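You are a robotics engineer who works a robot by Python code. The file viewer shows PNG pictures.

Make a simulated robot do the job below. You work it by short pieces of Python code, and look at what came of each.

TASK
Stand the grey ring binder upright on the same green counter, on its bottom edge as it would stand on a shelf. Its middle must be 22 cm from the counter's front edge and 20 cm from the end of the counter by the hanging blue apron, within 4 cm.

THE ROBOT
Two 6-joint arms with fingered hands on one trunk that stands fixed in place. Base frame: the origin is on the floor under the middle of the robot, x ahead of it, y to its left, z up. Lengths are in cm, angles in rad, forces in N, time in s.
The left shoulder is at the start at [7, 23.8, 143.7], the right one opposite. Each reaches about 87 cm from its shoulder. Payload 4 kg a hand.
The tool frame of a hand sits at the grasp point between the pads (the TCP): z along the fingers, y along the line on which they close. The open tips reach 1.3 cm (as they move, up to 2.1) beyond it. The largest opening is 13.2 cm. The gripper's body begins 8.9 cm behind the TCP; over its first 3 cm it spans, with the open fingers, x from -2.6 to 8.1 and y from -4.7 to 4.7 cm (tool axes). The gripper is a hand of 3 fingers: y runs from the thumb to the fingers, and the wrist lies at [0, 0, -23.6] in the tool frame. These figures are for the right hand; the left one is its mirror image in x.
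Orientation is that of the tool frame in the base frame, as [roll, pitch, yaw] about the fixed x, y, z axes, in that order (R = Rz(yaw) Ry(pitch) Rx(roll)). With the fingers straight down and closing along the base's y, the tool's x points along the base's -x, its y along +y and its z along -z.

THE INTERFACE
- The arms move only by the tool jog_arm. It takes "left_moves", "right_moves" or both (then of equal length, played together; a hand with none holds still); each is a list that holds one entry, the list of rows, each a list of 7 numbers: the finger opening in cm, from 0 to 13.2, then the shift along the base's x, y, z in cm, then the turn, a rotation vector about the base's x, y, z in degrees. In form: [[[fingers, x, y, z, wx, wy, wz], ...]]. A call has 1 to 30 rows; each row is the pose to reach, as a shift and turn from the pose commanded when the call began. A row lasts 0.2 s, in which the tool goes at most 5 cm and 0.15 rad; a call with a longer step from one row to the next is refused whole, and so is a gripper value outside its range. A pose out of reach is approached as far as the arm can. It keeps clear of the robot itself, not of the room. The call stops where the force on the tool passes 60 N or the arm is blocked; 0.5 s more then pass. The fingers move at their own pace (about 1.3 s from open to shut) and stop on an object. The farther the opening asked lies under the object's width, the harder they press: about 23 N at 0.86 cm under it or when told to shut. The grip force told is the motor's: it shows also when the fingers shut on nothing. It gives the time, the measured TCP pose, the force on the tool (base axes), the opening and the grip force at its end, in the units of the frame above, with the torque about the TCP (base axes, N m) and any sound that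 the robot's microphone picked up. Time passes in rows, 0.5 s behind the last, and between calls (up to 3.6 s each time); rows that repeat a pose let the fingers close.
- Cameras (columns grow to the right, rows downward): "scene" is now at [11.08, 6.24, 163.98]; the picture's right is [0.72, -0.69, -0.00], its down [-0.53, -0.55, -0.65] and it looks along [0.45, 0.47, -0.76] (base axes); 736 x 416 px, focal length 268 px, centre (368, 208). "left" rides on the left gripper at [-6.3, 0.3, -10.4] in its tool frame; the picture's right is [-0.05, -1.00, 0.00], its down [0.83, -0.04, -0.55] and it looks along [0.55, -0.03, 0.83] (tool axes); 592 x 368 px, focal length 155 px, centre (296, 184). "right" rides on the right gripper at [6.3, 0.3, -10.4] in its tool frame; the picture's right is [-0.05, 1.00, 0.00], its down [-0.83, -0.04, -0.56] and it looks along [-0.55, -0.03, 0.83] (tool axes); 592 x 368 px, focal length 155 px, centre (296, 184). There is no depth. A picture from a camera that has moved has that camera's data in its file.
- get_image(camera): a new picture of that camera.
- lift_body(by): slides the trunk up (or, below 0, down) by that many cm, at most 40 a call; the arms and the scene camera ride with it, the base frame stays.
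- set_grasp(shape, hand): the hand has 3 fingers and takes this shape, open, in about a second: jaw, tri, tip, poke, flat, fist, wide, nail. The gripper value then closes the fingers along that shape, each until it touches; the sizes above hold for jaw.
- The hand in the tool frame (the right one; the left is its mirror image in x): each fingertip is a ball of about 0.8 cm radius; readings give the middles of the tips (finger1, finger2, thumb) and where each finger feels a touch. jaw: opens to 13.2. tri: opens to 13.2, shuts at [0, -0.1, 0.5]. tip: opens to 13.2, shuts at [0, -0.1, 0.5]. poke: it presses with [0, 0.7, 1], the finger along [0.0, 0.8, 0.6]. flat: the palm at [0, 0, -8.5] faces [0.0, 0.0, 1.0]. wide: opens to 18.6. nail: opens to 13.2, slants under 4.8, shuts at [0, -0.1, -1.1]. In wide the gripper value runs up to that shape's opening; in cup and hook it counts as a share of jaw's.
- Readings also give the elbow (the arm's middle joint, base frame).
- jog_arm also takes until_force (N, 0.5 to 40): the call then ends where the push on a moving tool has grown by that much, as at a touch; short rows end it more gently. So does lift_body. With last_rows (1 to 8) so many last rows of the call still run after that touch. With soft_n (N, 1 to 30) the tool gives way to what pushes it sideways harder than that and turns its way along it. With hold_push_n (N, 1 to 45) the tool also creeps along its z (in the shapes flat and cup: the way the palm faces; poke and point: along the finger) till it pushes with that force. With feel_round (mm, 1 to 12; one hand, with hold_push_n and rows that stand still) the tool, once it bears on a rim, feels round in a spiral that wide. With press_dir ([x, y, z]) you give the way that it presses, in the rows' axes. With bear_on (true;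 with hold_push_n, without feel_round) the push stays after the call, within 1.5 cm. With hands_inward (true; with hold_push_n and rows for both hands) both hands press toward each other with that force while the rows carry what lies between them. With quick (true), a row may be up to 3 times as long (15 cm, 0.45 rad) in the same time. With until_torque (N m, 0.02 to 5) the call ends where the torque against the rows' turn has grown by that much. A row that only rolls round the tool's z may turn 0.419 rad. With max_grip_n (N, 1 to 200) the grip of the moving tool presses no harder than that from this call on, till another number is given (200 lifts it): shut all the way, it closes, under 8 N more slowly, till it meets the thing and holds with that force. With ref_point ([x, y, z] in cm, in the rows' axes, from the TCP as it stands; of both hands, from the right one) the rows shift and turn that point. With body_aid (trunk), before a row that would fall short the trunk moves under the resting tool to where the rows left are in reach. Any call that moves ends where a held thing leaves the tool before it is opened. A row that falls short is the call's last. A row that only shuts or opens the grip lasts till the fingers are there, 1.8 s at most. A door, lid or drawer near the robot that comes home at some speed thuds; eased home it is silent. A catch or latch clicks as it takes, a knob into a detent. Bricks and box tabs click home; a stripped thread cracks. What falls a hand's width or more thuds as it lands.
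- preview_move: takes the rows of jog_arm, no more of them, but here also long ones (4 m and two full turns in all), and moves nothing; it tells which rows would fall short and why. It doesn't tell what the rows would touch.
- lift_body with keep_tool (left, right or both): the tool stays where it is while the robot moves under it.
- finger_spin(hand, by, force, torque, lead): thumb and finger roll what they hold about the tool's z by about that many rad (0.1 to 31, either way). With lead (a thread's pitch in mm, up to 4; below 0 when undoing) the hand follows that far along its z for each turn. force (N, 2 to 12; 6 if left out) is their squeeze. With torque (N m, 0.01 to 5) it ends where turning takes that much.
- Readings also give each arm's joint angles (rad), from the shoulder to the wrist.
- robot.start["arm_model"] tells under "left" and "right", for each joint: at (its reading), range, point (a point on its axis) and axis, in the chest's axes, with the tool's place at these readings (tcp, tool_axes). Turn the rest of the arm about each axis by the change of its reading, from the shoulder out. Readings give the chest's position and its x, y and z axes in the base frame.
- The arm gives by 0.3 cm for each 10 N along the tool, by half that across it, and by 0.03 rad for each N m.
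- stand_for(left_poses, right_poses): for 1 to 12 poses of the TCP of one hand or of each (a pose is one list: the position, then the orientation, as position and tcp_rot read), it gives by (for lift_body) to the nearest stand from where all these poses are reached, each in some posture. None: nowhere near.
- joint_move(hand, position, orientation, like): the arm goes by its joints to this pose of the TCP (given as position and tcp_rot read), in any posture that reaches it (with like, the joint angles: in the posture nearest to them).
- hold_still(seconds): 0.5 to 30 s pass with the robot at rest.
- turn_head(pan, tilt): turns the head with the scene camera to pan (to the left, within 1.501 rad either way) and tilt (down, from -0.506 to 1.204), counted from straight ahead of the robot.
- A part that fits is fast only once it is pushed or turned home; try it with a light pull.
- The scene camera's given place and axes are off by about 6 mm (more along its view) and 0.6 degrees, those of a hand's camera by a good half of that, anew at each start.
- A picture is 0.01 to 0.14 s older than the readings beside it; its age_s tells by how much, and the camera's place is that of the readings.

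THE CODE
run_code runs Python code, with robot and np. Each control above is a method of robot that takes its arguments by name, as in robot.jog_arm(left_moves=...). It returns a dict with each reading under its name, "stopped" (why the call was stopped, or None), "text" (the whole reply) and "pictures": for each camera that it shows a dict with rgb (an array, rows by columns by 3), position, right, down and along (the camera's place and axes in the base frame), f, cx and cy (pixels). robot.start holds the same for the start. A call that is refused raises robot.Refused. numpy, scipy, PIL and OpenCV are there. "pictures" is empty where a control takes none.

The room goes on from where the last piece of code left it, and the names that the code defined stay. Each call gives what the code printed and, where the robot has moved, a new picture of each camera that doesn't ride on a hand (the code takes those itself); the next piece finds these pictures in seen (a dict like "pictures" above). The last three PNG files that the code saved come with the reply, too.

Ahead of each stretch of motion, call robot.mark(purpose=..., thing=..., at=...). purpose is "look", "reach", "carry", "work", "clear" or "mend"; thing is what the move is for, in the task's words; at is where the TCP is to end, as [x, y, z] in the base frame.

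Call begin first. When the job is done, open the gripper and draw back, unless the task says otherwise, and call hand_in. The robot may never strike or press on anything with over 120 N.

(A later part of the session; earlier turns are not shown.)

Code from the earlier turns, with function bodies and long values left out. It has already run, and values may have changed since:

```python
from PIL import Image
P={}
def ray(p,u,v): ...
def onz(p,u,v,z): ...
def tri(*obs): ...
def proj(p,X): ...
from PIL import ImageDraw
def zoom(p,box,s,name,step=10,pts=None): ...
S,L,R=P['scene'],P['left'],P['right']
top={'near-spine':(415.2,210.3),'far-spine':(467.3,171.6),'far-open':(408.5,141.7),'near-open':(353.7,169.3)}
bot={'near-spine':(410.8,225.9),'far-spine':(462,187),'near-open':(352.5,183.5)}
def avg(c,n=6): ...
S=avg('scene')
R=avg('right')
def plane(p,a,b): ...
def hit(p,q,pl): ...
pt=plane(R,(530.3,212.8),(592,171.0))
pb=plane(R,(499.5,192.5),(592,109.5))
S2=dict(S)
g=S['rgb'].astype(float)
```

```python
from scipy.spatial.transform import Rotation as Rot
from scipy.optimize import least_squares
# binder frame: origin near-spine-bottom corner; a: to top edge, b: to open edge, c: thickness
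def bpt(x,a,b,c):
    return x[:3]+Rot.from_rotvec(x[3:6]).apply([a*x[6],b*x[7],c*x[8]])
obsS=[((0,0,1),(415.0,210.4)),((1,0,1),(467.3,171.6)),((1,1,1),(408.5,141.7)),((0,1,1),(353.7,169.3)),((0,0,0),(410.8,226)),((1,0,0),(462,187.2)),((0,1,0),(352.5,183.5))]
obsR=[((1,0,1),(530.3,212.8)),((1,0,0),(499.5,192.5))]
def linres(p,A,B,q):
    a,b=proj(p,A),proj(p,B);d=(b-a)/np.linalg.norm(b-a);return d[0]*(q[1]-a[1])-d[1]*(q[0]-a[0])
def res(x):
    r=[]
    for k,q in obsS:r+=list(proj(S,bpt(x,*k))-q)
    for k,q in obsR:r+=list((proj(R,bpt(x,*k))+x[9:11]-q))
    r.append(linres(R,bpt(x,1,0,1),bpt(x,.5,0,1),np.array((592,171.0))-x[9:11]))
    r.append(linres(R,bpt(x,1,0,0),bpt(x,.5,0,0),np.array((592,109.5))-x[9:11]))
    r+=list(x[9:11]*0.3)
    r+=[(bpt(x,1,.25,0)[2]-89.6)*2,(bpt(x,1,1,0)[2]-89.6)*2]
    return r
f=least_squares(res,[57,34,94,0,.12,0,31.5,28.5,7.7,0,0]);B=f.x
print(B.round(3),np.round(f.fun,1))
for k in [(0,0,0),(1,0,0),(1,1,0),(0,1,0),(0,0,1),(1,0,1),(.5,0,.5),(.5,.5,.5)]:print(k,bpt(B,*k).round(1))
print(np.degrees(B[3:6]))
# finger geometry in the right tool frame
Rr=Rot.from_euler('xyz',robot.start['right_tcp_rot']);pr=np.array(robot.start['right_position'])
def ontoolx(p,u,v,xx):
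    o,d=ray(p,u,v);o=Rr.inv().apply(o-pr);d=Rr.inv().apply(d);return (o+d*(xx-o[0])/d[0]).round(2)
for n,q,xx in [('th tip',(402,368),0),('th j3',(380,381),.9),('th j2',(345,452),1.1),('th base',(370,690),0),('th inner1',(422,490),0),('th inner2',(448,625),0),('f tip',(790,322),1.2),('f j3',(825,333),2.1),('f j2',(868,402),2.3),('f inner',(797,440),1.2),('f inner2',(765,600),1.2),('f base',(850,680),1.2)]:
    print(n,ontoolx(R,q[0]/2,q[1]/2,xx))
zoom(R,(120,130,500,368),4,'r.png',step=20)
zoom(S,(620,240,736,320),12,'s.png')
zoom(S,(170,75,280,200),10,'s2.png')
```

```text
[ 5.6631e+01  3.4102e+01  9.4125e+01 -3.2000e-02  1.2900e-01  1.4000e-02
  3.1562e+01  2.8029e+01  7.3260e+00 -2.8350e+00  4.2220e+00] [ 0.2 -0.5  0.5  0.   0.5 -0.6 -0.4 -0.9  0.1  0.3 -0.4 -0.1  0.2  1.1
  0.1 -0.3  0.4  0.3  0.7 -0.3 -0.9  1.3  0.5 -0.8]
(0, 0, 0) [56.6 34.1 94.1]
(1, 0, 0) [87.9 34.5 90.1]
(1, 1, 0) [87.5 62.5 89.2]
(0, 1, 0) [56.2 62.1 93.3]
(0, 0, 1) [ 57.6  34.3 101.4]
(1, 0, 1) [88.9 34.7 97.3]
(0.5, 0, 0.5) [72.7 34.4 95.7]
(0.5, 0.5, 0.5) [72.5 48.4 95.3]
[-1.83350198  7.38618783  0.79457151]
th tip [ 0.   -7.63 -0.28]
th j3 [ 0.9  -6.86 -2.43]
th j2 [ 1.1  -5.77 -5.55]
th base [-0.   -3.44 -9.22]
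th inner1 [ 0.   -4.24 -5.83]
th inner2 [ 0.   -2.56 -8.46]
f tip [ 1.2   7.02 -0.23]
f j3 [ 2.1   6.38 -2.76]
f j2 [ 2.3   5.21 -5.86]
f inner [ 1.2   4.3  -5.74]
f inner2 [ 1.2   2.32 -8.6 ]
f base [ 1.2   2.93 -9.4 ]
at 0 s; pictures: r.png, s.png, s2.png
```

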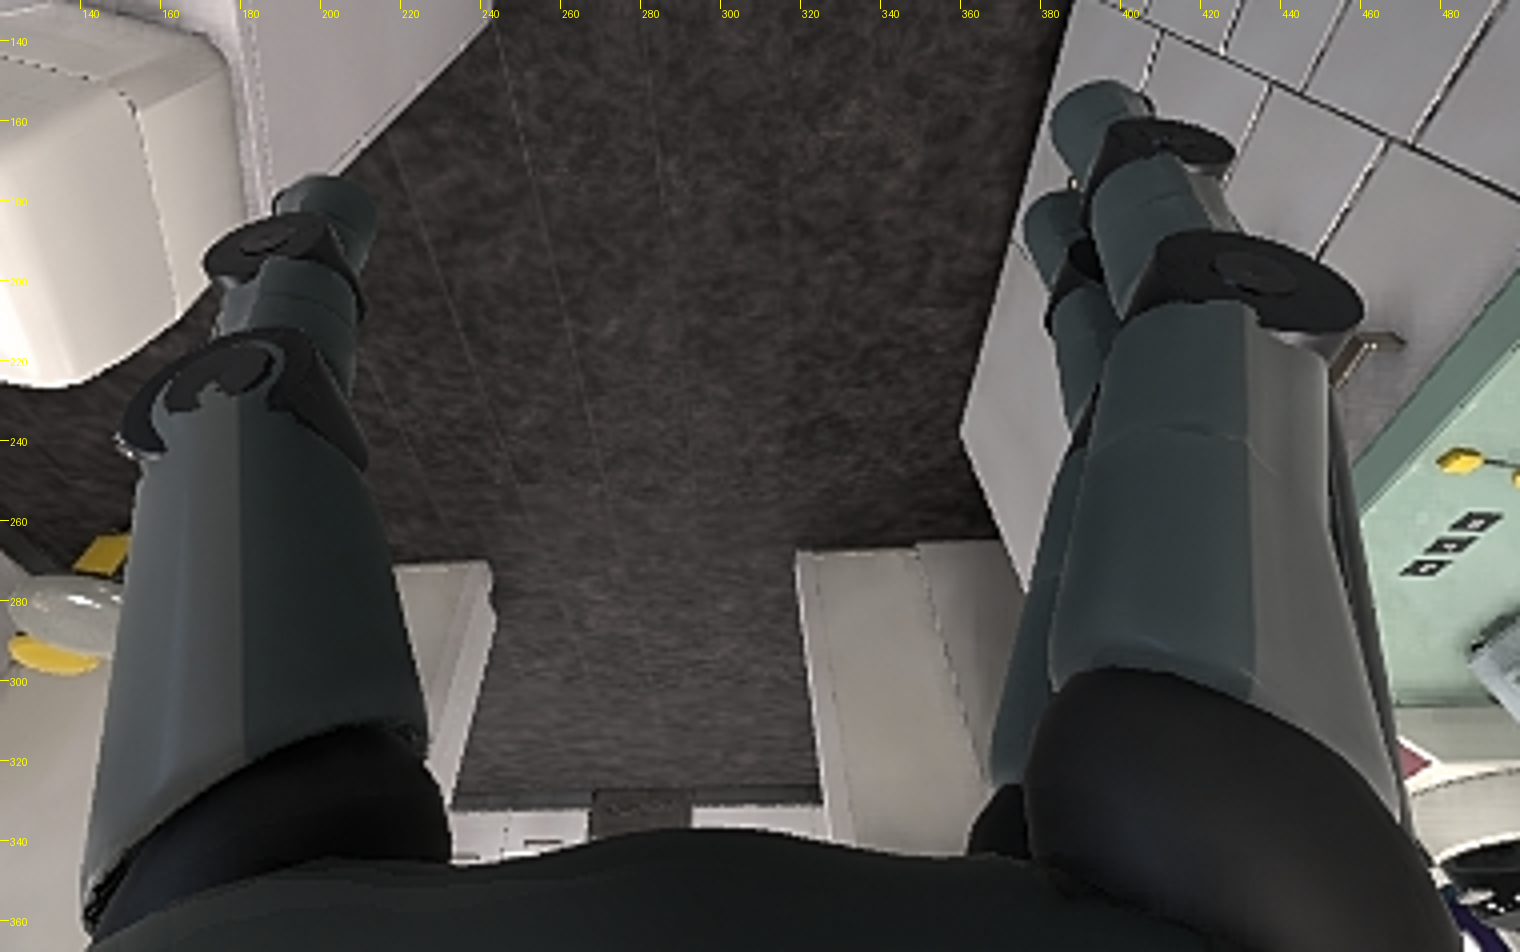

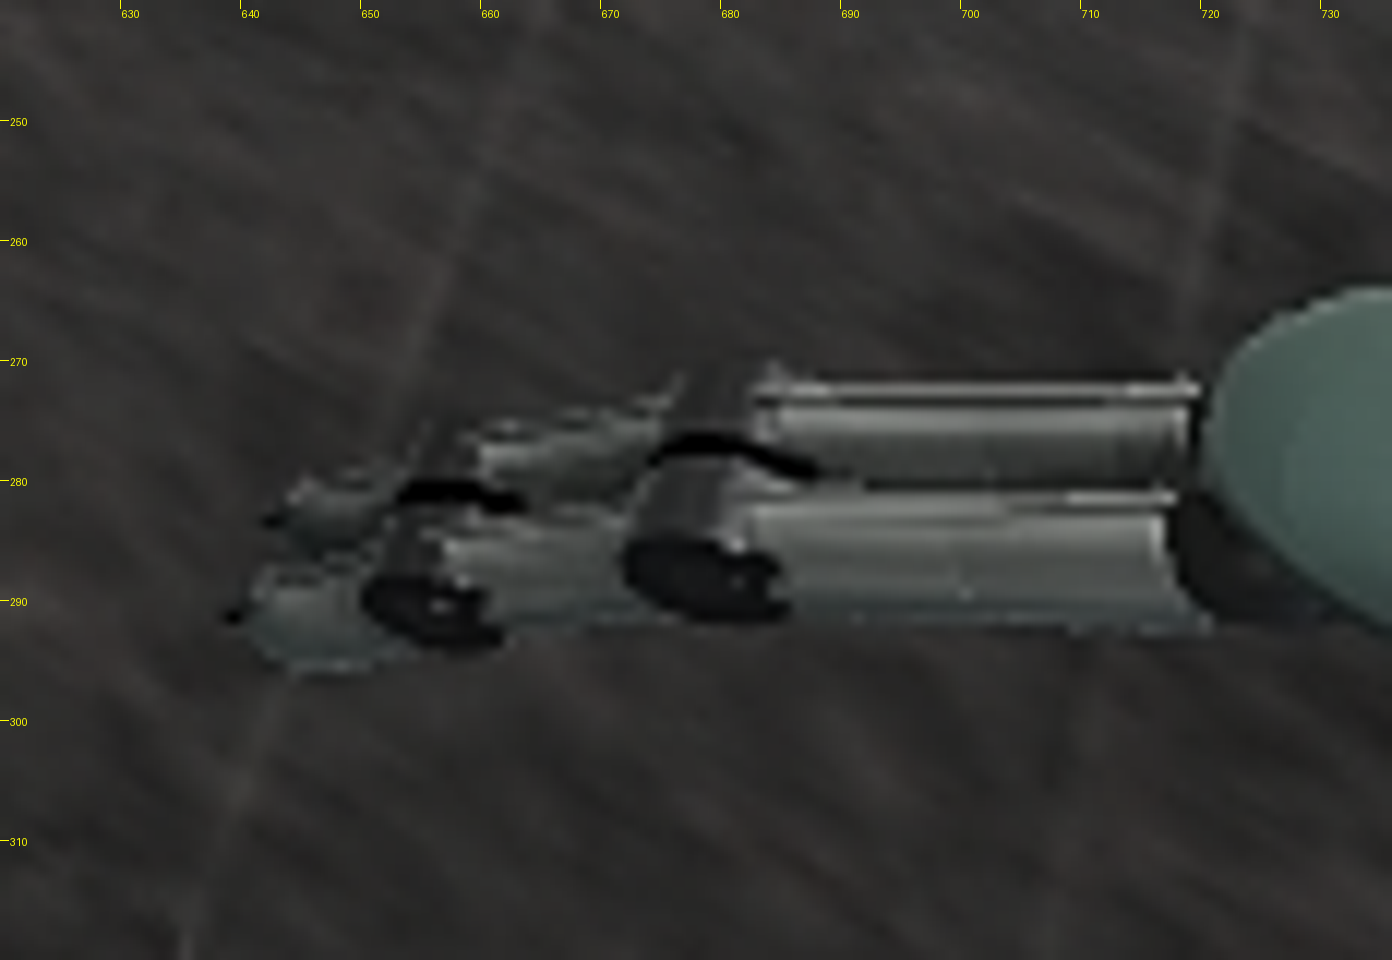

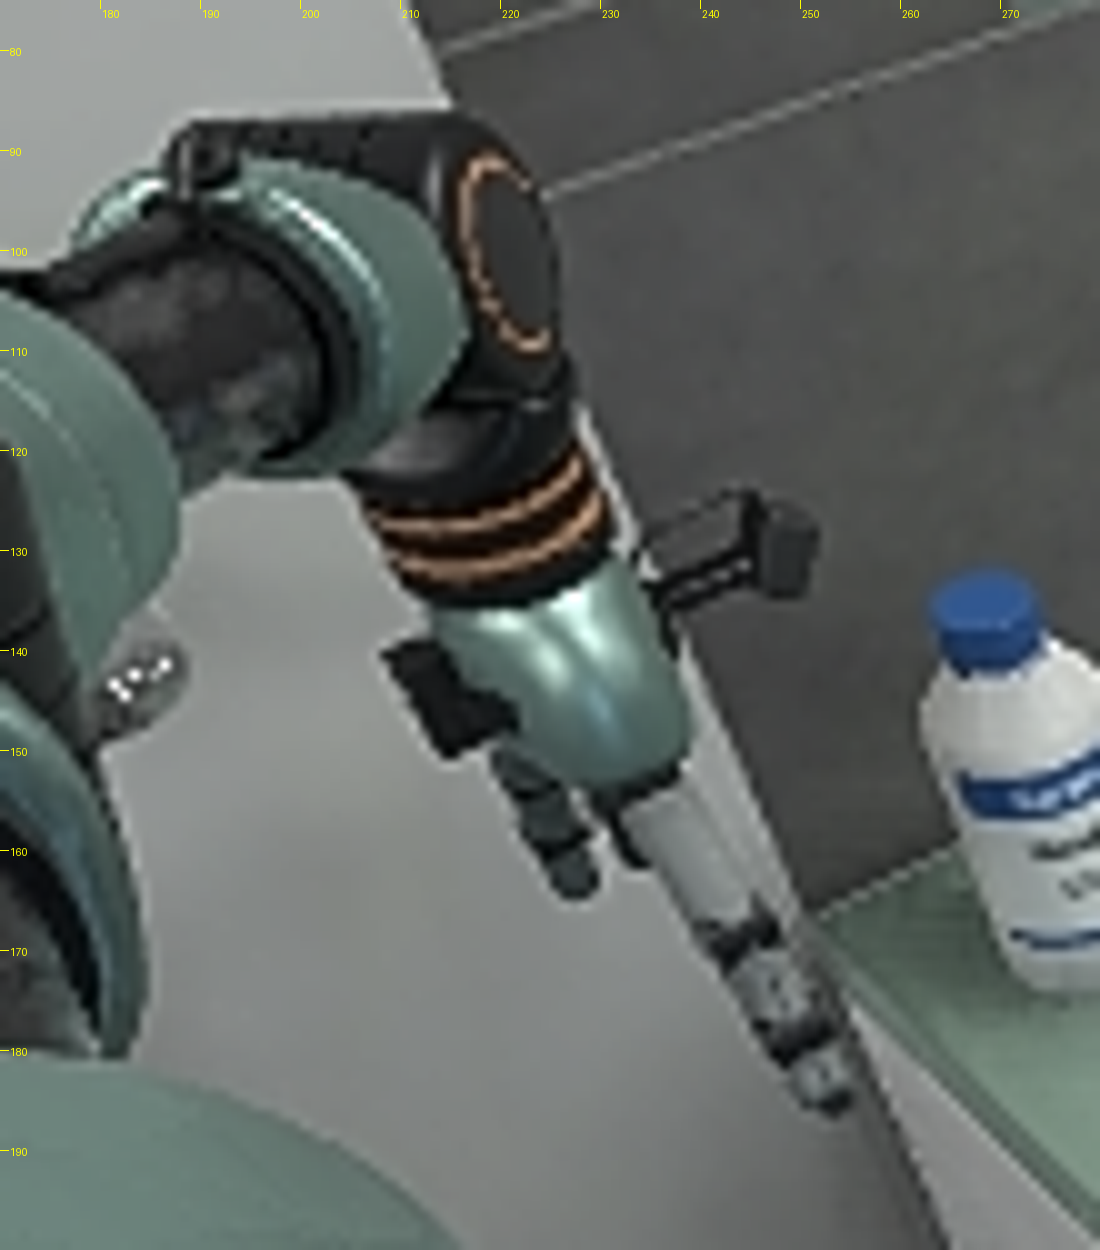

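```python
M=robot.start['arm_model']['left']
q0=np.array(M['at']);AX=np.array(M['axis'],float);PT=np.array(M['point'],float);RG=np.array(M['range'])
T0=np.array(M['tcp']);R0=np.array(M['tool_axes']).T
CH=np.array(robot.start['chest position']);CA=np.array(robot.start['chest axes']).T
def fk(q,dz=0):
    Rm=np.eye(3);t=np.zeros(3);pts=[]
    for i in range(7):
        pts.append(Rm@PT[i]+t)
        if i==2:continue
        Ri=Rot.from_rotvec(AX[i]/np.linalg.norm(AX[i])*(q[i]-q0[i])).as_matrix()
        t=t+Rm@(PT[i]-Ri@PT[i]);Rm=Rm@Ri
    w=lambda p:CA@p+CH+[0,0,dz]
    return w(Rm@T0+t),CA@Rm@R0,[w(p) for p in pts]
idx=[0,1,3,4,5,6]
def ik(p,Rm,dz,qs):
    def r(x):
        q=np.zeros(7);q[idx]=x;a,b,_=fk(q,dz)
        return np.r_[a-p,30*Rot.from_matrix(b@Rm.T).as_rotvec()]
    s=least_squares(r,np.clip(np.array(qs)[idx],RG[idx,0]+1e-4,RG[idx,1]-1e-4),bounds=(RG[idx,0],RG[idx,1]))
    q=np.zeros(7);q[idx]=s.x;return q,np.linalg.norm(s.fun)
print(fk(q0)[0])
Rb=Rot.from_rotvec(np.radians([-0.5,7.4,0.6])).as_matrix()
def toolR(Rb,phi):
    a,b,c=Rb.T;z=np.sin(phi)*a+np.cos(phi)*b;y=c;return np.c_[np.cross(y,z),y,z]
Rup=np.array([[0,0,-1],[0,1,0],[1,0,0.]])
sp=np.array([72.7,34.4,95.8])
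for phi in (15,20,25,30):
  for dz in (-25,-30,-35):
    Rg=toolR(Rb,np.radians(phi));g=sp+4.3*Rb[:,1]
    pre=g-8*Rg[:,2]
    out=[];q=np.array([1,0,0,1,1.5,-1.3,0])
    for nm,p,Rm in [('pre',pre,Rg),('g',g,Rg),('lift',g+[0,3,5],Rg),('end',[55,53.8,105.4],toolR(Rup,np.radians(phi))),('back',[55,44,103],toolR(Rup,np.radians(phi)))]:
        q,e=ik(np.array(p),Rm,dz,q);pts=fk(q,dz)[2]
        out.append(f"   {nm} e={e:.2f} q={q[idx].round(2)} el={pts[3].round(0)} wr={pts[5].round(0)}")
    print(phi,dz);print('\n'.join(out))
```

```text
[ 25.8402    81.078936 107.638414]
15 -25
   pre e=0.01 q=[ 1.12 -0.25  0.19 -1.64 -1.57  1.7 ] el=[ 36.  16. 108.] wr=[65.  8. 97.]
   g e=0.39 q=[ 1.12 -0.13  0.19 -1.62 -1.43  1.7 ] el=[ 37.  20. 108.] wr=[66. 16. 97.]
   lift e=0.00 q=[ 0.99 -0.08  0.6  -1.57 -1.39  1.41] el=[ 35.  21. 104.] wr=[ 67.  19. 102.]
   end e=0.00 q=[ 0.48  0.18  1.41 -1.64 -1.46  2.84] el=[24. 30. 92.] wr=[55. 31. 99.]
   back e=0.00 q=[ 0.46 -0.07  1.38 -1.89 -1.51  2.88] el=[24. 22. 91.] wr=[55. 21. 97.]
15 -30
   pre e=0.00 q=[ 0.97 -0.27  0.62 -1.68 -1.54  1.41] el=[34. 15. 99.] wr=[65.  8. 97.]
   g e=0.00 q=[ 1.02 -0.13  0.55 -1.6  -1.44  1.44] el=[ 36.  20. 100.] wr=[67. 16. 97.]
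   lift e=0.00 q=[ 1.   -0.09  0.75 -1.55 -1.4   1.26] el=[35. 21. 99.] wr=[ 67.  19. 102.]
   end e=0.00 q=[ 0.53  0.19  1.49 -1.62 -1.44  2.71] el=[25. 30. 88.] wr=[55. 31. 99.]
   back e=0.00 q=[ 0.5  -0.07  1.48 -1.88 -1.47  2.75] el=[25. 22. 87.] wr=[55. 21. 97.]
15 -35
   pre e=0.00 q=[ 0.98 -0.28  0.77 -1.68 -1.54  1.26] el=[34. 15. 94.] wr=[65.  8. 97.]
   g e=0.00 q=[ 1.01 -0.14  0.72 -1.58 -1.44  1.28] el=[35. 19. 95.] wr=[67. 16. 97.]
   lift e=0.00 q=[ 1.04 -0.09  0.83 -1.52 -1.41  1.13] el=[36. 21. 95.] wr=[ 67.  19. 102.]
   end e=0.00 q=[ 0.6   0.2   1.55 -1.59 -1.43  2.58] el=[27. 30. 84.] wr=[55. 31. 99.]
   back e=0.00 q=[ 0.56 -0.07  1.55 -1.87 -1.44  2.62] el=[26. 21. 83.] wr=[55. 21. 97.]
20 -25
   pre e=0.00 q=[ 0.81 -0.27  0.77 -1.7  -1.43  1.42] el=[ 31.  15. 100.] wr=[62.  9. 97.]
   g e=0.00 q=[ 0.9  -0.13  0.62 -1.61 -1.34  1.49] el=[ 34.  20. 101.] wr=[65. 16. 97.]
   lift e=0.00 q=[ 0.87 -0.08  0.84 -1.53 -1.3   1.29] el=[ 33.  21. 101.] wr=[ 65.  19. 102.]
   end e=0.00 q=[ 0.47  0.19  1.36 -1.73 -1.45  2.91] el=[24. 30. 92.] wr=[55. 32. 97.]
   back e=0.00 q=[ 0.45 -0.05  1.33 -1.96 -1.51  2.94] el=[24. 22. 91.] wr=[55. 22. 95.]
20 -30
   pre e=0.00 q=[ 0.81 -0.28  0.92 -1.69 -1.42  1.27] el=[31. 15. 95.] wr=[62.  9. 97.]
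   g e=0.00 q=[ 0.88 -0.13  0.81 -1.57 -1.34  1.31] el=[33. 20. 96.] wr=[65. 16. 97.]
   lift e=0.00 q=[ 0.9  -0.08  0.95 -1.49 -1.31  1.15] el=[34. 21. 96.] wr=[ 65.  19. 102.]
   end e=0.00 q=[ 0.51  0.2   1.46 -1.7  -1.42  2.77] el=[25. 30. 88.] wr=[55. 32. 97.]
   back e=0.00 q=[ 0.48 -0.05  1.44 -1.95 -1.46  2.81] el=[24. 22. 87.] wr=[55. 22. 95.]
20 -35
   pre e=0.00 q=[ 0.84 -0.3   1.02 -1.67 -1.42  1.13] el=[32. 14. 91.] wr=[62.  9. 97.]
   g e=0.00 q=[ 0.91 -0.14  0.92 -1.54 -1.35  1.17] el=[34. 19. 92.] wr=[65. 16. 97.]
   lift e=0.00 q=[ 0.95 -0.09  1.01 -1.46 -1.33  1.03] el=[35. 21. 93.] wr=[ 65.  19. 102.]
   end e=0.00 q=[ 0.57  0.21  1.53 -1.66 -1.39  2.64] el=[26. 31. 84.] wr=[55. 32. 97.]
   back e=0.00 q=[ 0.53 -0.06  1.53 -1.94 -1.41  2.68] el=[26. 22. 83.] wr=[55. 22. 95.]
25 -25
   pre e=0.00 q=[ 0.67 -0.27  1.01 -1.69 -1.31  1.31] el=[28. 15. 97.] wr=[60. 10. 98.]
   g e=0.00 q=[ 0.78 -0.12  0.84 -1.57 -1.23  1.37] el=[31. 20. 98.] wr=[63. 17. 97.]
   lift e=0.00 q=[ 0.78 -0.07  1.01 -1.47 -1.21  1.2 ] el=[32. 22. 98.] wr=[ 63.  20. 102.]
   end e=0.00 q=[ 0.46  0.2   1.3  -1.81 -1.44  2.98] el=[24. 30. 92.] wr=[55. 32. 95.]
   back e=0.00 q=[ 0.44 -0.03  1.28 -2.03 -1.51  3.  ] el=[23. 23. 91.] wr=[55. 23. 93.]
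25 -30
   pre e=0.00 q=[ 0.7  -0.29  1.13 -1.66 -1.31  1.16] el=[29. 15. 92.] wr=[60. 10. 98.]
   g e=0.00 q=[ 0.79 -0.13  0.99 -1.52 -1.24  1.21] el=[32. 20. 94.] wr=[63. 17. 97.]
   lift e=0.00 q=[ 0.82 -0.07  1.1  -1.43 -1.23  1.06] el=[32. 21. 94.] wr=[ 63.  20. 102.]
   end e=0.00 q=[ 0.49  0.22  1.42 -1.77 -1.4   2.84] el=[24. 31. 88.] wr=[55. 32. 95.]
   back e=0.00 q=[ 0.47 -0.03  1.4  -2.02 -1.45  2.87] el=[24. 23. 87.] wr=[55. 23. 93.]
25 -35
   pre e=0.00 q=[ 0.74 -0.31  1.21 -1.64 -1.31  1.03] el=[30. 14. 88.] wr=[60. 10. 98.]
   g e=0.00 q=[ 0.83 -0.13  1.08 -1.48 -1.26  1.08] el=[32. 20. 90.] wr=[63. 17. 97.]
   lift e=0.00 q=[ 0.88 -0.08  1.15 -1.39 -1.26  0.94] el=[33. 21. 91.] wr=[ 63.  20. 102.]
   end e=0.00 q=[ 0.54  0.23  1.5  -1.74 -1.36  2.71] el=[26. 31. 84.] wr=[55. 32. 95.]
   back e=0.00 q=[ 0.51 -0.03  1.5  -2.   -1.39  2.74] el=[25. 23. 82.] wr=[55. 23. 93.]
30 -25
   pre e=0.00 q=[ 0.57 -0.28  1.19 -1.65 -1.19  1.21] el=[26. 15. 94.] wr=[57. 11. 98.]
   g e=0.00 q=[ 0.69 -0.11  1.01 -1.52 -1.14  1.28] el=[30. 20. 96.] wr=[61. 18. 97.]
   lift e=0.00 q=[ 0.71 -0.06  1.14 -1.39 -1.13  1.11] el=[30. 22. 97.] wr=[ 61.  21. 102.]
   end e=0.87 q=[ 0.44  0.21  1.29 -1.87 -1.43  3.  ] el=[23. 31. 92.] wr=[55. 33. 94.]
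   back e=1.05 q=[ 0.42 -0.01  1.28 -2.09 -1.5   3.  ] el=[23. 23. 91.] wr=[55. 23. 92.]
30 -30
   pre e=0.00 q=[ 0.6  -0.3   1.3  -1.61 -1.2   1.07] el=[27. 14. 90.] wr=[57. 11. 98.]
   g e=0.00 q=[ 0.72 -0.12  1.13 -1.46 -1.16  1.13] el=[30. 20. 92.] wr=[61. 18. 97.]
   lift e=0.00 q=[ 0.76 -0.06  1.22 -1.34 -1.16  0.98] el=[31. 22. 93.] wr=[ 61.  21. 102.]
   end e=0.00 q=[ 0.48  0.23  1.37 -1.85 -1.39  2.92] el=[24. 31. 88.] wr=[55. 33. 94.]
   back e=0.00 q=[ 0.46 -0.01  1.36 -2.09 -1.45  2.92] el=[24. 24. 86.] wr=[55. 24. 91.]
30 -35
   pre e=0.00 q=[ 0.66 -0.31  1.37 -1.57 -1.21  0.93] el=[28. 14. 86.] wr=[57. 11. 98.]
   g e=0.00 q=[ 0.76 -0.12  1.21 -1.41 -1.18  0.99] el=[31. 20. 88.] wr=[61. 18. 97.]
   lift e=0.00 q=[ 0.82 -0.06  1.27 -1.3  -1.19  0.86] el=[32. 22. 89.] wr=[ 61.  21. 102.]
   end e=0.00 q=[ 0.52  0.25  1.46 -1.81 -1.34  2.79] el=[25. 32. 83.] wr=[55. 33. 94.]
   back e=0.00 q=[ 0.49 -0.01  1.47 -2.07 -1.38  2.8 ] el=[25. 24. 82.] wr=[55. 24. 91.]
at 0 s; pictures: none, as the robot has not moved
```

```python
from scipy.spatial.transform import Slerp
last=robot.start
def pose(r=None):
    r=r or last
    return np.array(r['left_position'],float),Rot.from_euler('xyz',r['left_tcp_rot']).as_matrix()
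def rows_from(poses,p0,R0_):
    return [[float(g),*map(float,np.array(p)-p0),*map(float,np.degrees(Rot.from_matrix(Rm@R0_.T).as_rotvec()))] for g,p,Rm in poses]
def ease(n,k=.25):
    t=(np.arange(n)+.5)/n;v=np.minimum(1,np.minimum(t,1-t)/k);s=np.cumsum(v);return s/s[-1]
def check(poses,dz,q,every=1):
    for i,(g,p,Rm) in enumerate(poses):
        qn,e=ik(np.array(p),Rm,dz,q);pts=fk(qn,dz)[2]
        if i%every==0 or i==len(poses)-1:print(i,np.round(p,1),f'e={e:.2f}',qn[idx].round(2),'dq',np.abs(qn-q).max().round(2),'el',pts[3].round(0),'wr',pts[5].round(0))
        q=qn
    return q
def show(r):
    for k in r:
        if k.startswith('left') or k in('stopped','t','chest position') or 'sound' in k: print(k,r[k])
PHI=np.radians(20)
Rg=toolR(Rb,PHI)
p0,Rs=pose()
p1=np.array([71.0,28.8,126.0])
sl=Slerp([0,1],Rot.from_matrix([Rs,Rg]))
c=np.array([55,62,122.])
poses=[(13.2-1.7*s,(1-s)**2*p0+2*s*(1-s)*c+s*s*p1,sl(s).as_matrix()) for s in ease(26)]
check(poses,0,q0)
rows=rows_from(poses,p0,Rs)
print(robot.preview_move(left_moves=[rows])['text'])
```

```text
0 [ 26.4  81.1 107.5] e=0.00 [-0.17  1.41  0.71  1.59 -1.34  0.69] dq 0.13 el [  9.  55. 138.] wr [ 26.  81. 131.]
1 [ 27.   80.6 107.8] e=0.00 [-0.37  1.5   0.79  1.77 -1.24  0.74] dq 0.21 el [  9.  56. 140.] wr [ 27.  80. 131.]
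2 [ 28.2  79.8 108.4] e=0.45 [-0.51  1.57  0.85  1.89 -1.17  0.78] dq 0.13 el [ 10.  56. 142.] wr [ 28.  79. 132.]
3 [ 29.7  78.7 109.1] e=1.11 [-0.45  1.57  0.91  1.79 -1.17  0.87] dq 0.1 el [ 10.  56. 142.] wr [ 30.  78. 132.]
4 [ 31.7  77.3 110.1] e=1.72 [-0.39  1.57  1.01  1.66 -1.18  0.98] dq 0.12 el [ 10.  56. 143.] wr [ 33.  75. 133.]
5 [ 34.1  75.5 111.3] e=2.10 [-0.33  1.57  1.14  1.52 -1.2   1.13] dq 0.15 el [ 10.  56. 143.] wr [ 36.  72. 134.]
6 [ 36.8  73.3 112.6] e=1.99 [-0.28  1.57  1.3   1.37 -1.24  1.3 ] dq 0.17 el [ 10.  56. 143.] wr [ 38.  67. 135.]
7 [ 39.5  71.  113.9] e=1.33 [-0.24  1.57  1.45  1.23 -1.27  1.46] dq 0.15 el [ 10.  56. 143.] wr [ 40.  63. 136.]
8 [ 42.1  68.6 115.1] e=0.17 [-0.22  1.57  1.58  1.11 -1.31  1.58] dq 0.14 el [ 10.  56. 143.] wr [ 41.  59. 136.]
9 [ 44.6  66.2 116.2] e=0.00 [-0.51  1.92  1.65  1.27 -1.08  1.83] dq 0.35 el [ 15.  54. 152.] wr [ 43.  54. 137.]
10 [ 47.1  63.7 117.3] e=0.00 [-0.63  2.13  1.69  1.3  -1.    2.  ] dq 0.21 el [ 19.  51. 156.] wr [ 45.  50. 137.]
11 [ 49.5  61.1 118.4] e=0.00 [-0.72  2.31  1.71  1.33 -0.96  2.15] dq 0.19 el [ 23.  48. 158.] wr [ 47.  46. 137.]
12 [ 51.8  58.5 119.3] e=0.00 [-0.79  2.48  1.71  1.36 -0.94  2.26] dq 0.17 el [ 27.  43. 160.] wr [ 49.  43. 136.]
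13 [ 54.   55.8 120.3] e=1.66 [-0.79  2.57  1.75  1.32 -0.94  2.35] dq 0.09 el [ 28.  41. 160.] wr [ 49.  40. 136.]
14 [ 56.2  53.  121.1] e=4.91 [-0.76  2.57  1.81  1.2  -0.96  2.42] dq 0.12 el [ 28.  41. 161.] wr [ 48.  39. 137.]
15 [ 58.4  50.1 121.9] e=8.15 [-0.74  2.57  1.87  1.08 -0.99  2.49] dq 0.12 el [ 27.  41. 162.] wr [ 46.  38. 137.]
16 [ 60.4  47.2 122.7] e=11.37 [-0.72  2.57  1.93  0.96 -1.02  2.55] dq 0.12 el [ 27.  41. 162.] wr [ 45.  37. 137.]
17 [ 62.4  44.2 123.4] e=14.54 [-0.71  2.57  1.98  0.85 -1.05  2.59] dq 0.12 el [ 27.  41. 162.] wr [ 44.  36. 137.]
18 [ 64.3  41.1 124.1] e=17.67 [-0.7   2.57  2.02  0.73 -1.1   2.63] dq 0.12 el [ 27.  41. 162.] wr [ 43.  35. 136.]
19 [ 66.2  37.9 124.7] e=20.75 [-0.7   2.57  2.06  0.61 -1.15  2.65] dq 0.12 el [ 27.  41. 162.] wr [ 42.  35. 136.]
20 [ 67.7  35.2 125.1] e=23.31 [-0.71  2.57  2.08  0.51 -1.2   2.66] dq 0.1 el [ 27.  41. 162.] wr [ 42.  34. 135.]
21 [ 68.9  32.9 125.5] e=25.37 [-0.72  2.57  2.1   0.43 -1.24  2.65] dq 0.08 el [ 27.  41. 162.] wr [ 41.  34. 135.]
22 [ 69.8  31.1 125.7] e=26.95 [-0.73  2.57  2.11  0.37 -1.27  2.65] dq 0.06 el [ 27.  41. 162.] wr [ 41.  34. 134.]
23 [ 70.5  29.8 125.9] e=28.07 [-0.73  2.57  2.12  0.33 -1.3   2.64] dq 0.04 el [ 27.  41. 162.] wr [ 40.  34. 134.]
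24 [ 70.9  29.1 126. ] e=28.73 [-0.74  2.57  2.12  0.3  -1.31  2.64] dq 0.03 el [ 27.  41. 162.] wr [ 40.  34. 134.]
25 [ 71.   28.8 126. ] e=28.96 [-0.74  2.57  2.12  0.29 -1.32  2.63] dq 0.01 el [ 27.  41. 162.] wr [ 40.  34. 134.]
left hand would fall short: row 2, 3, 4, 5, 6, 7, 8, 9, 10, 11, 12, 13, 14, 15, 16, 17, 18, 19, 20, 21, 22, 23, 24, 25, 26 (row 2: the arm can't take that pose from this posture; short by 0.5 cm and 0.017 rad; another posture of the arm reaches the last pose; with body_aid the robot looks for a place from which the rows are in reach)
left fingertips at the last pose, as now bent (base frame): [[73.1, 28.7, 133.3], [70.9, 29.5, 133.6], [70.0, 28.8, 118.7]]
at 0 s; pictures: scene
```

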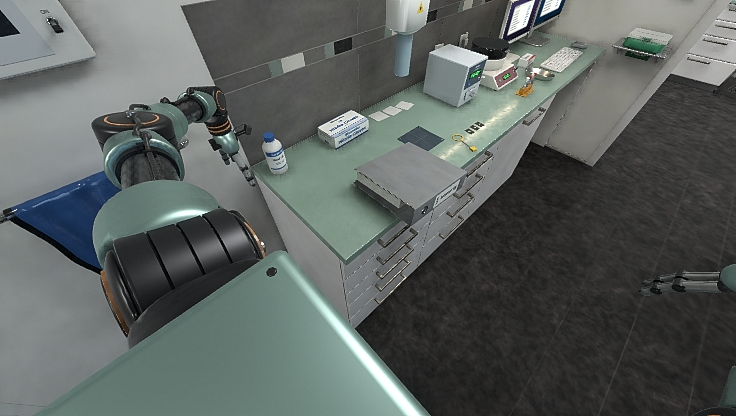

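```python
sh=fk(q0)[2][1]
w0=p0-23.6*Rs[:,2]-sh;w1=p1-23.6*Rg[:,2]-sh
def sph(w):return np.array([np.linalg.norm(w),np.arctan2(w[1],w[0]),np.arcsin(w[2]/np.linalg.norm(w))])
a0,a1=sph(w0),sph(w1)
poses=[]
for s in ease(29,.2):
    r_,az,el=a0+(a1-a0)*s; el+=np.radians(3)*np.sin(np.pi*s)**2
    w=sh+r_*np.array([np.cos(el)*np.cos(az),np.cos(el)*np.sin(az),np.sin(el)])
    Rm=sl(s).as_matrix();poses.append((13.2-1.7*s,w+23.6*Rm[:,2],Rm))
qe=check(poses,0,q0)
rows=rows_from(poses,p0,Rs)
print(np.linalg.norm(np.diff(np.array(rows)[:,1:4],axis=0),axis=1).max())
print(robot.preview_move(left_moves=[rows])['text'])
```

```text
0 [ 26.5  81.2 107.3] e=0.00 [-0.08  1.38  0.68  1.51 -1.37  0.68] dq 0.21 el [  9.  55. 137.] wr [ 27.  81. 131.]
1 [ 27.5  81.3 107.3] e=0.00 [-0.    1.35  0.68  1.42 -1.38  0.69] dq 0.09 el [ 10.  55. 137.] wr [ 28.  81. 131.]
2 [ 29.2  81.3 107.3] e=0.00 [ 0.11  1.31  0.69  1.29 -1.4   0.71] dq 0.13 el [ 11.  55. 136.] wr [ 29.  80. 131.]
3 [ 31.5  81.3 107.3] e=0.00 [ 0.24  1.25  0.69  1.13 -1.41  0.73] dq 0.16 el [ 12.  54. 135.] wr [ 31.  79. 131.]
4 [ 34.5  81.1 107.5] e=0.00 [ 0.37  1.19  0.69  0.96 -1.42  0.75] dq 0.17 el [ 14.  54. 134.] wr [ 34.  78. 131.]
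5 [ 38.1  80.7 107.8] e=0.00 [ 0.49  1.11  0.7   0.78 -1.42  0.77] dq 0.18 el [ 16.  53. 133.] wr [ 38.  76. 131.]
6 [ 41.8  80.1 108.4] e=0.00 [ 0.6   1.04  0.7   0.61 -1.41  0.8 ] dq 0.17 el [ 19.  51. 132.] wr [ 41.  74. 131.]
7 [ 45.3  79.2 109.1] e=0.00 [ 0.68  0.96  0.7   0.46 -1.4   0.82] dq 0.15 el [ 21.  50. 131.] wr [ 44.  71. 131.]
8 [ 48.7  78.  109.9] e=0.00 [ 0.75  0.89  0.71  0.32 -1.38  0.85] dq 0.14 el [ 23.  49. 131.] wr [ 47.  69. 132.]
9 [ 51.9  76.6 110.8] e=0.00 [ 0.81  0.82  0.71  0.19 -1.37  0.88] dq 0.13 el [ 25.  47. 131.] wr [ 50.  66. 132.]
10 [ 55.   75.  111.8] e=0.00 [ 0.85  0.75  0.72  0.06 -1.35  0.91] dq 0.13 el [ 27.  46. 131.] wr [ 53.  63. 132.]
11 [ 57.8  73.1 112.8] e=0.00 [ 0.89  0.68  0.72 -0.06 -1.34  0.95] dq 0.12 el [ 28.  44. 130.] wr [ 55.  60. 132.]
12 [ 60.5  71.  113.7] e=0.00 [ 0.92  0.61  0.72 -0.18 -1.33  0.98] dq 0.12 el [ 30.  42. 130.] wr [ 58.  57. 132.]
13 [ 62.9  68.7 114.7] e=0.00 [ 0.94  0.54  0.73 -0.3  -1.32  1.02] dq 0.12 el [ 31.  40. 130.] wr [ 60.  53. 132.]
14 [ 65.   66.1 115.6] e=0.00 [ 0.96  0.46  0.73 -0.42 -1.31  1.06] dq 0.12 el [ 32.  38. 130.] wr [ 62.  50. 132.]
15 [ 66.9  63.4 116.5] e=0.00 [ 0.97  0.39  0.73 -0.53 -1.31  1.1 ] dq 0.12 el [ 33.  36. 130.] wr [ 63.  46. 132.]
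16 [ 68.5  60.5 117.3] e=0.00 [ 0.98  0.32  0.74 -0.65 -1.31  1.14] dq 0.12 el [ 34.  34. 129.] wr [ 64.  42. 131.]
17 [ 69.9  57.4 118.1] e=0.00 [ 0.98  0.25  0.74 -0.77 -1.31  1.17] dq 0.12 el [ 34.  32. 129.] wr [ 65.  38. 131.]
18 [ 71.   54.2 118.9] e=0.00 [ 0.97  0.18  0.74 -0.88 -1.32  1.21] dq 0.12 el [ 35.  30. 129.] wr [ 66.  34. 130.]
19 [ 71.8  50.9 119.7] e=0.00 [ 0.97  0.11  0.75 -1.   -1.33  1.24] dq 0.12 el [ 35.  27. 128.] wr [ 66.  30. 130.]
20 [ 72.3  47.4 120.5] e=0.00 [ 0.96  0.04  0.75 -1.11 -1.35  1.27] dq 0.12 el [ 35.  25. 128.] wr [ 66.  26. 129.]
21 [ 72.6  43.9 121.4] e=0.00 [ 0.95 -0.03  0.75 -1.23 -1.37  1.3 ] dq 0.12 el [ 35.  23. 128.] wr [ 66.  22. 129.]
22 [ 72.6  40.3 122.3] e=0.00 [ 0.94 -0.1   0.76 -1.35 -1.39  1.32] dq 0.12 el [ 34.  21. 127.] wr [ 66.  18. 128.]
23 [ 72.3  36.8 123.3] e=0.00 [ 0.92 -0.16  0.76 -1.45 -1.41  1.33] dq 0.11 el [ 34.  19. 127.] wr [ 65.  15. 128.]
24 [ 72.   34.  124.2] e=0.00 [ 0.91 -0.21  0.76 -1.54 -1.43  1.34] dq 0.09 el [ 33.  17. 127.] wr [ 65.  12. 128.]
25 [ 71.6  31.7 125. ] e=0.00 [ 0.9  -0.26  0.76 -1.61 -1.44  1.34] dq 0.07 el [ 33.  16. 127.] wr [ 64.   9. 127.]
26 [ 71.3  30.1 125.5] e=0.00 [ 0.89 -0.29  0.77 -1.66 -1.46  1.34] dq 0.05 el [ 33.  15. 127.] wr [ 64.   8. 127.]
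27 [ 71.1  29.1 125.9] e=0.00 [ 0.89 -0.3   0.77 -1.69 -1.46  1.34] dq 0.03 el [ 33.  14. 127.] wr [ 63.   7. 127.]
28 [ 71.   28.8 126. ] e=0.00 [ 0.89 -0.31  0.77 -1.7  -1.46  1.34] dq 0.01 el [ 32.  14. 127.] wr [ 63.   7. 127.]
3.757388373045695
every row is in reach
left fingertips at the last pose, as now bent (base frame): [[73.1, 28.7, 133.3], [70.9, 29.5, 133.6], [70.0, 28.8, 118.7]]
at 0 s; pictures: scene
```

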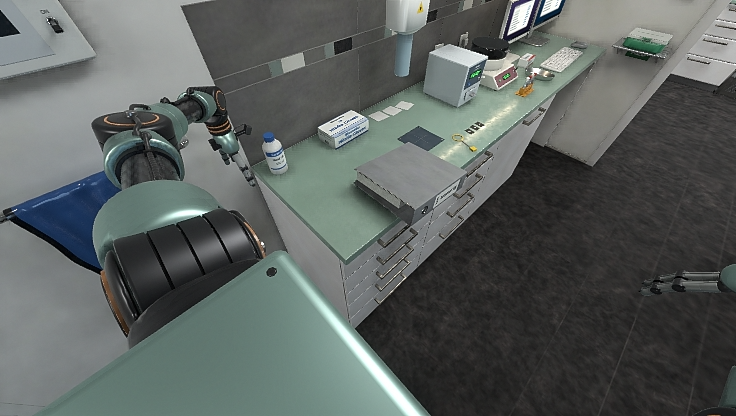

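```python
robot.mark(purpose="reach",thing="grey ring binder",at=p1.tolist())
last=robot.jog_arm(left_moves=[rows]);show(last)
cmd=(poses[-1][1],poses[-1][2])
L1=avg('left',3)
def boxpts(p,x):return [proj(p,bpt(x,a,b,c)) for a in(0,1) for b in (0,1) for c in (0,1)]
zoom(L1,(0,0,592,368),2,'l.png',step=50,pts=boxpts(L1,B))
```

```text
stopped None
t 6.9
left_position [70.93, 28.51, 126.18]
left_tcp_rot [1.628, -0.116, 2.794]
left_force [0.9, -0.1, -0.3]
left_wrist_torque [-0.03, -0.02, 0.0]
left_finger_gap 11.6
left_finger_force 0.1
left_shape jaw
left_fingertips [[-1.25, 6.46, 0.53], [1.14, 6.65, 0.48], [-0.03, -6.75, 0.43]]
left_joint angles [0.845, -0.323, 0.0, 0.859, -1.71, -1.452, 1.295]
left_elbow [31.68, 13.52, 125.75]
left joints allow a turn about the tool's z of [4.189, -1.571]
chest position [0.54, -0.07, 143.66]
at 7 s; pictures: scene, l.png
```

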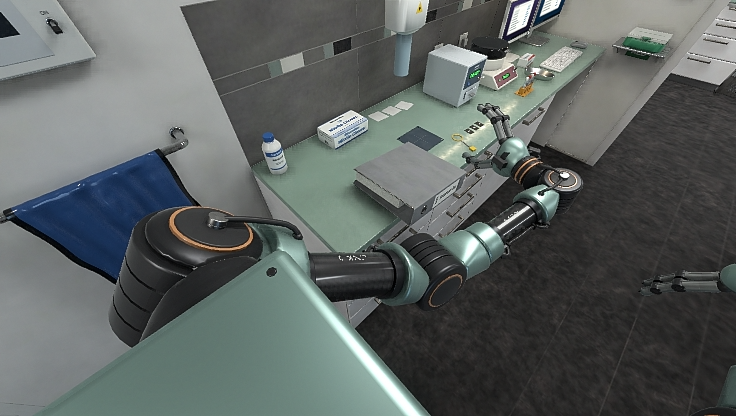

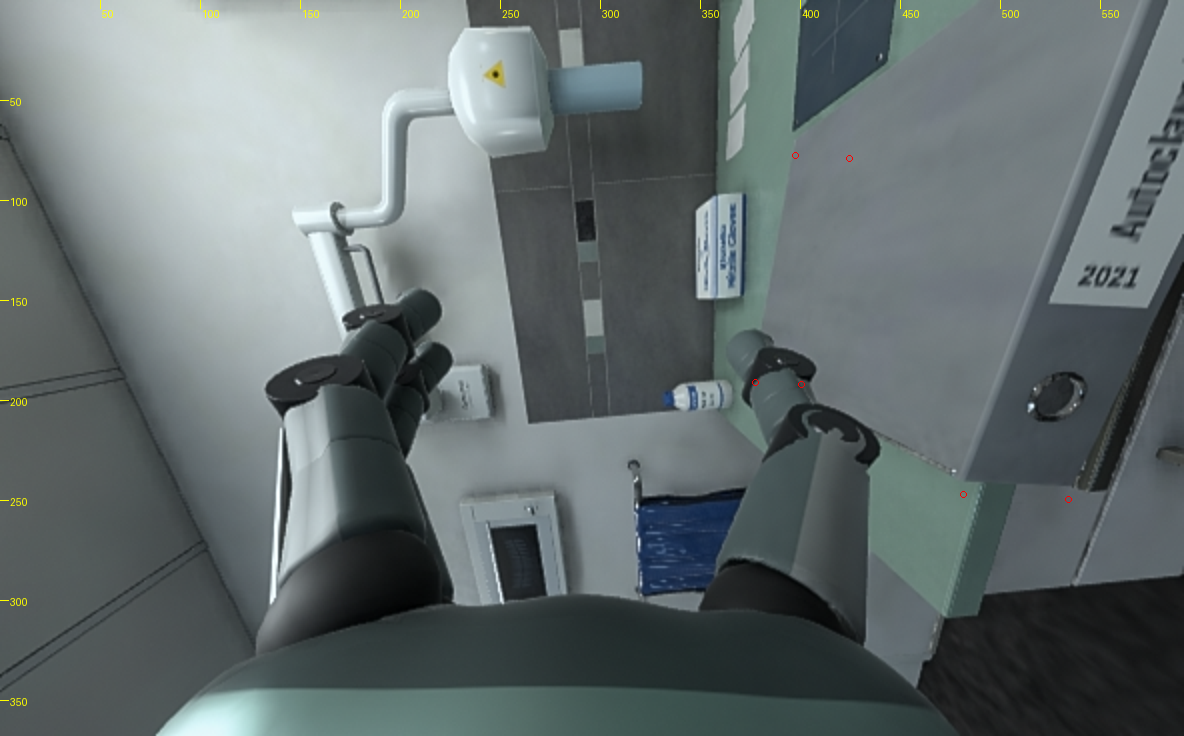

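```python
S1=avg('scene',3)
zoom(L1,(420,130,592,320),7,'l.png')
zoom(L1,(340,0,592,130),6,'l2.png')
print({k:v for k,v in L1.items() if k!='rgb'});print({k:v for k,v in S1.items() if k!='rgb'})
```

```text
{'position': array([ 73.25,  16.6 , 126.31]), 'right': array([-0.0805, -0.0308, -0.9963]), 'down': array([-0.9663, -0.2426,  0.0856]), 'along': array([-0.2443,  0.9697, -0.0102]), 'f': 154.8, 'cx': 296.0, 'cy': 184.0, 'age_s': 0.081}
{'position': array([ 11.26,   5.9 , 163.98]), 'right': array([ 0.7249, -0.6889, -0.0029]), 'down': array([-0.526 , -0.5508, -0.648 ]), 'along': array([ 0.4448,  0.4713, -0.7616]), 'f': 267.8, 'cx': 368.0, 'cy': 208.0, 'age_s': 0.085}
at 7 s; pictures: l.png, l2.png
```

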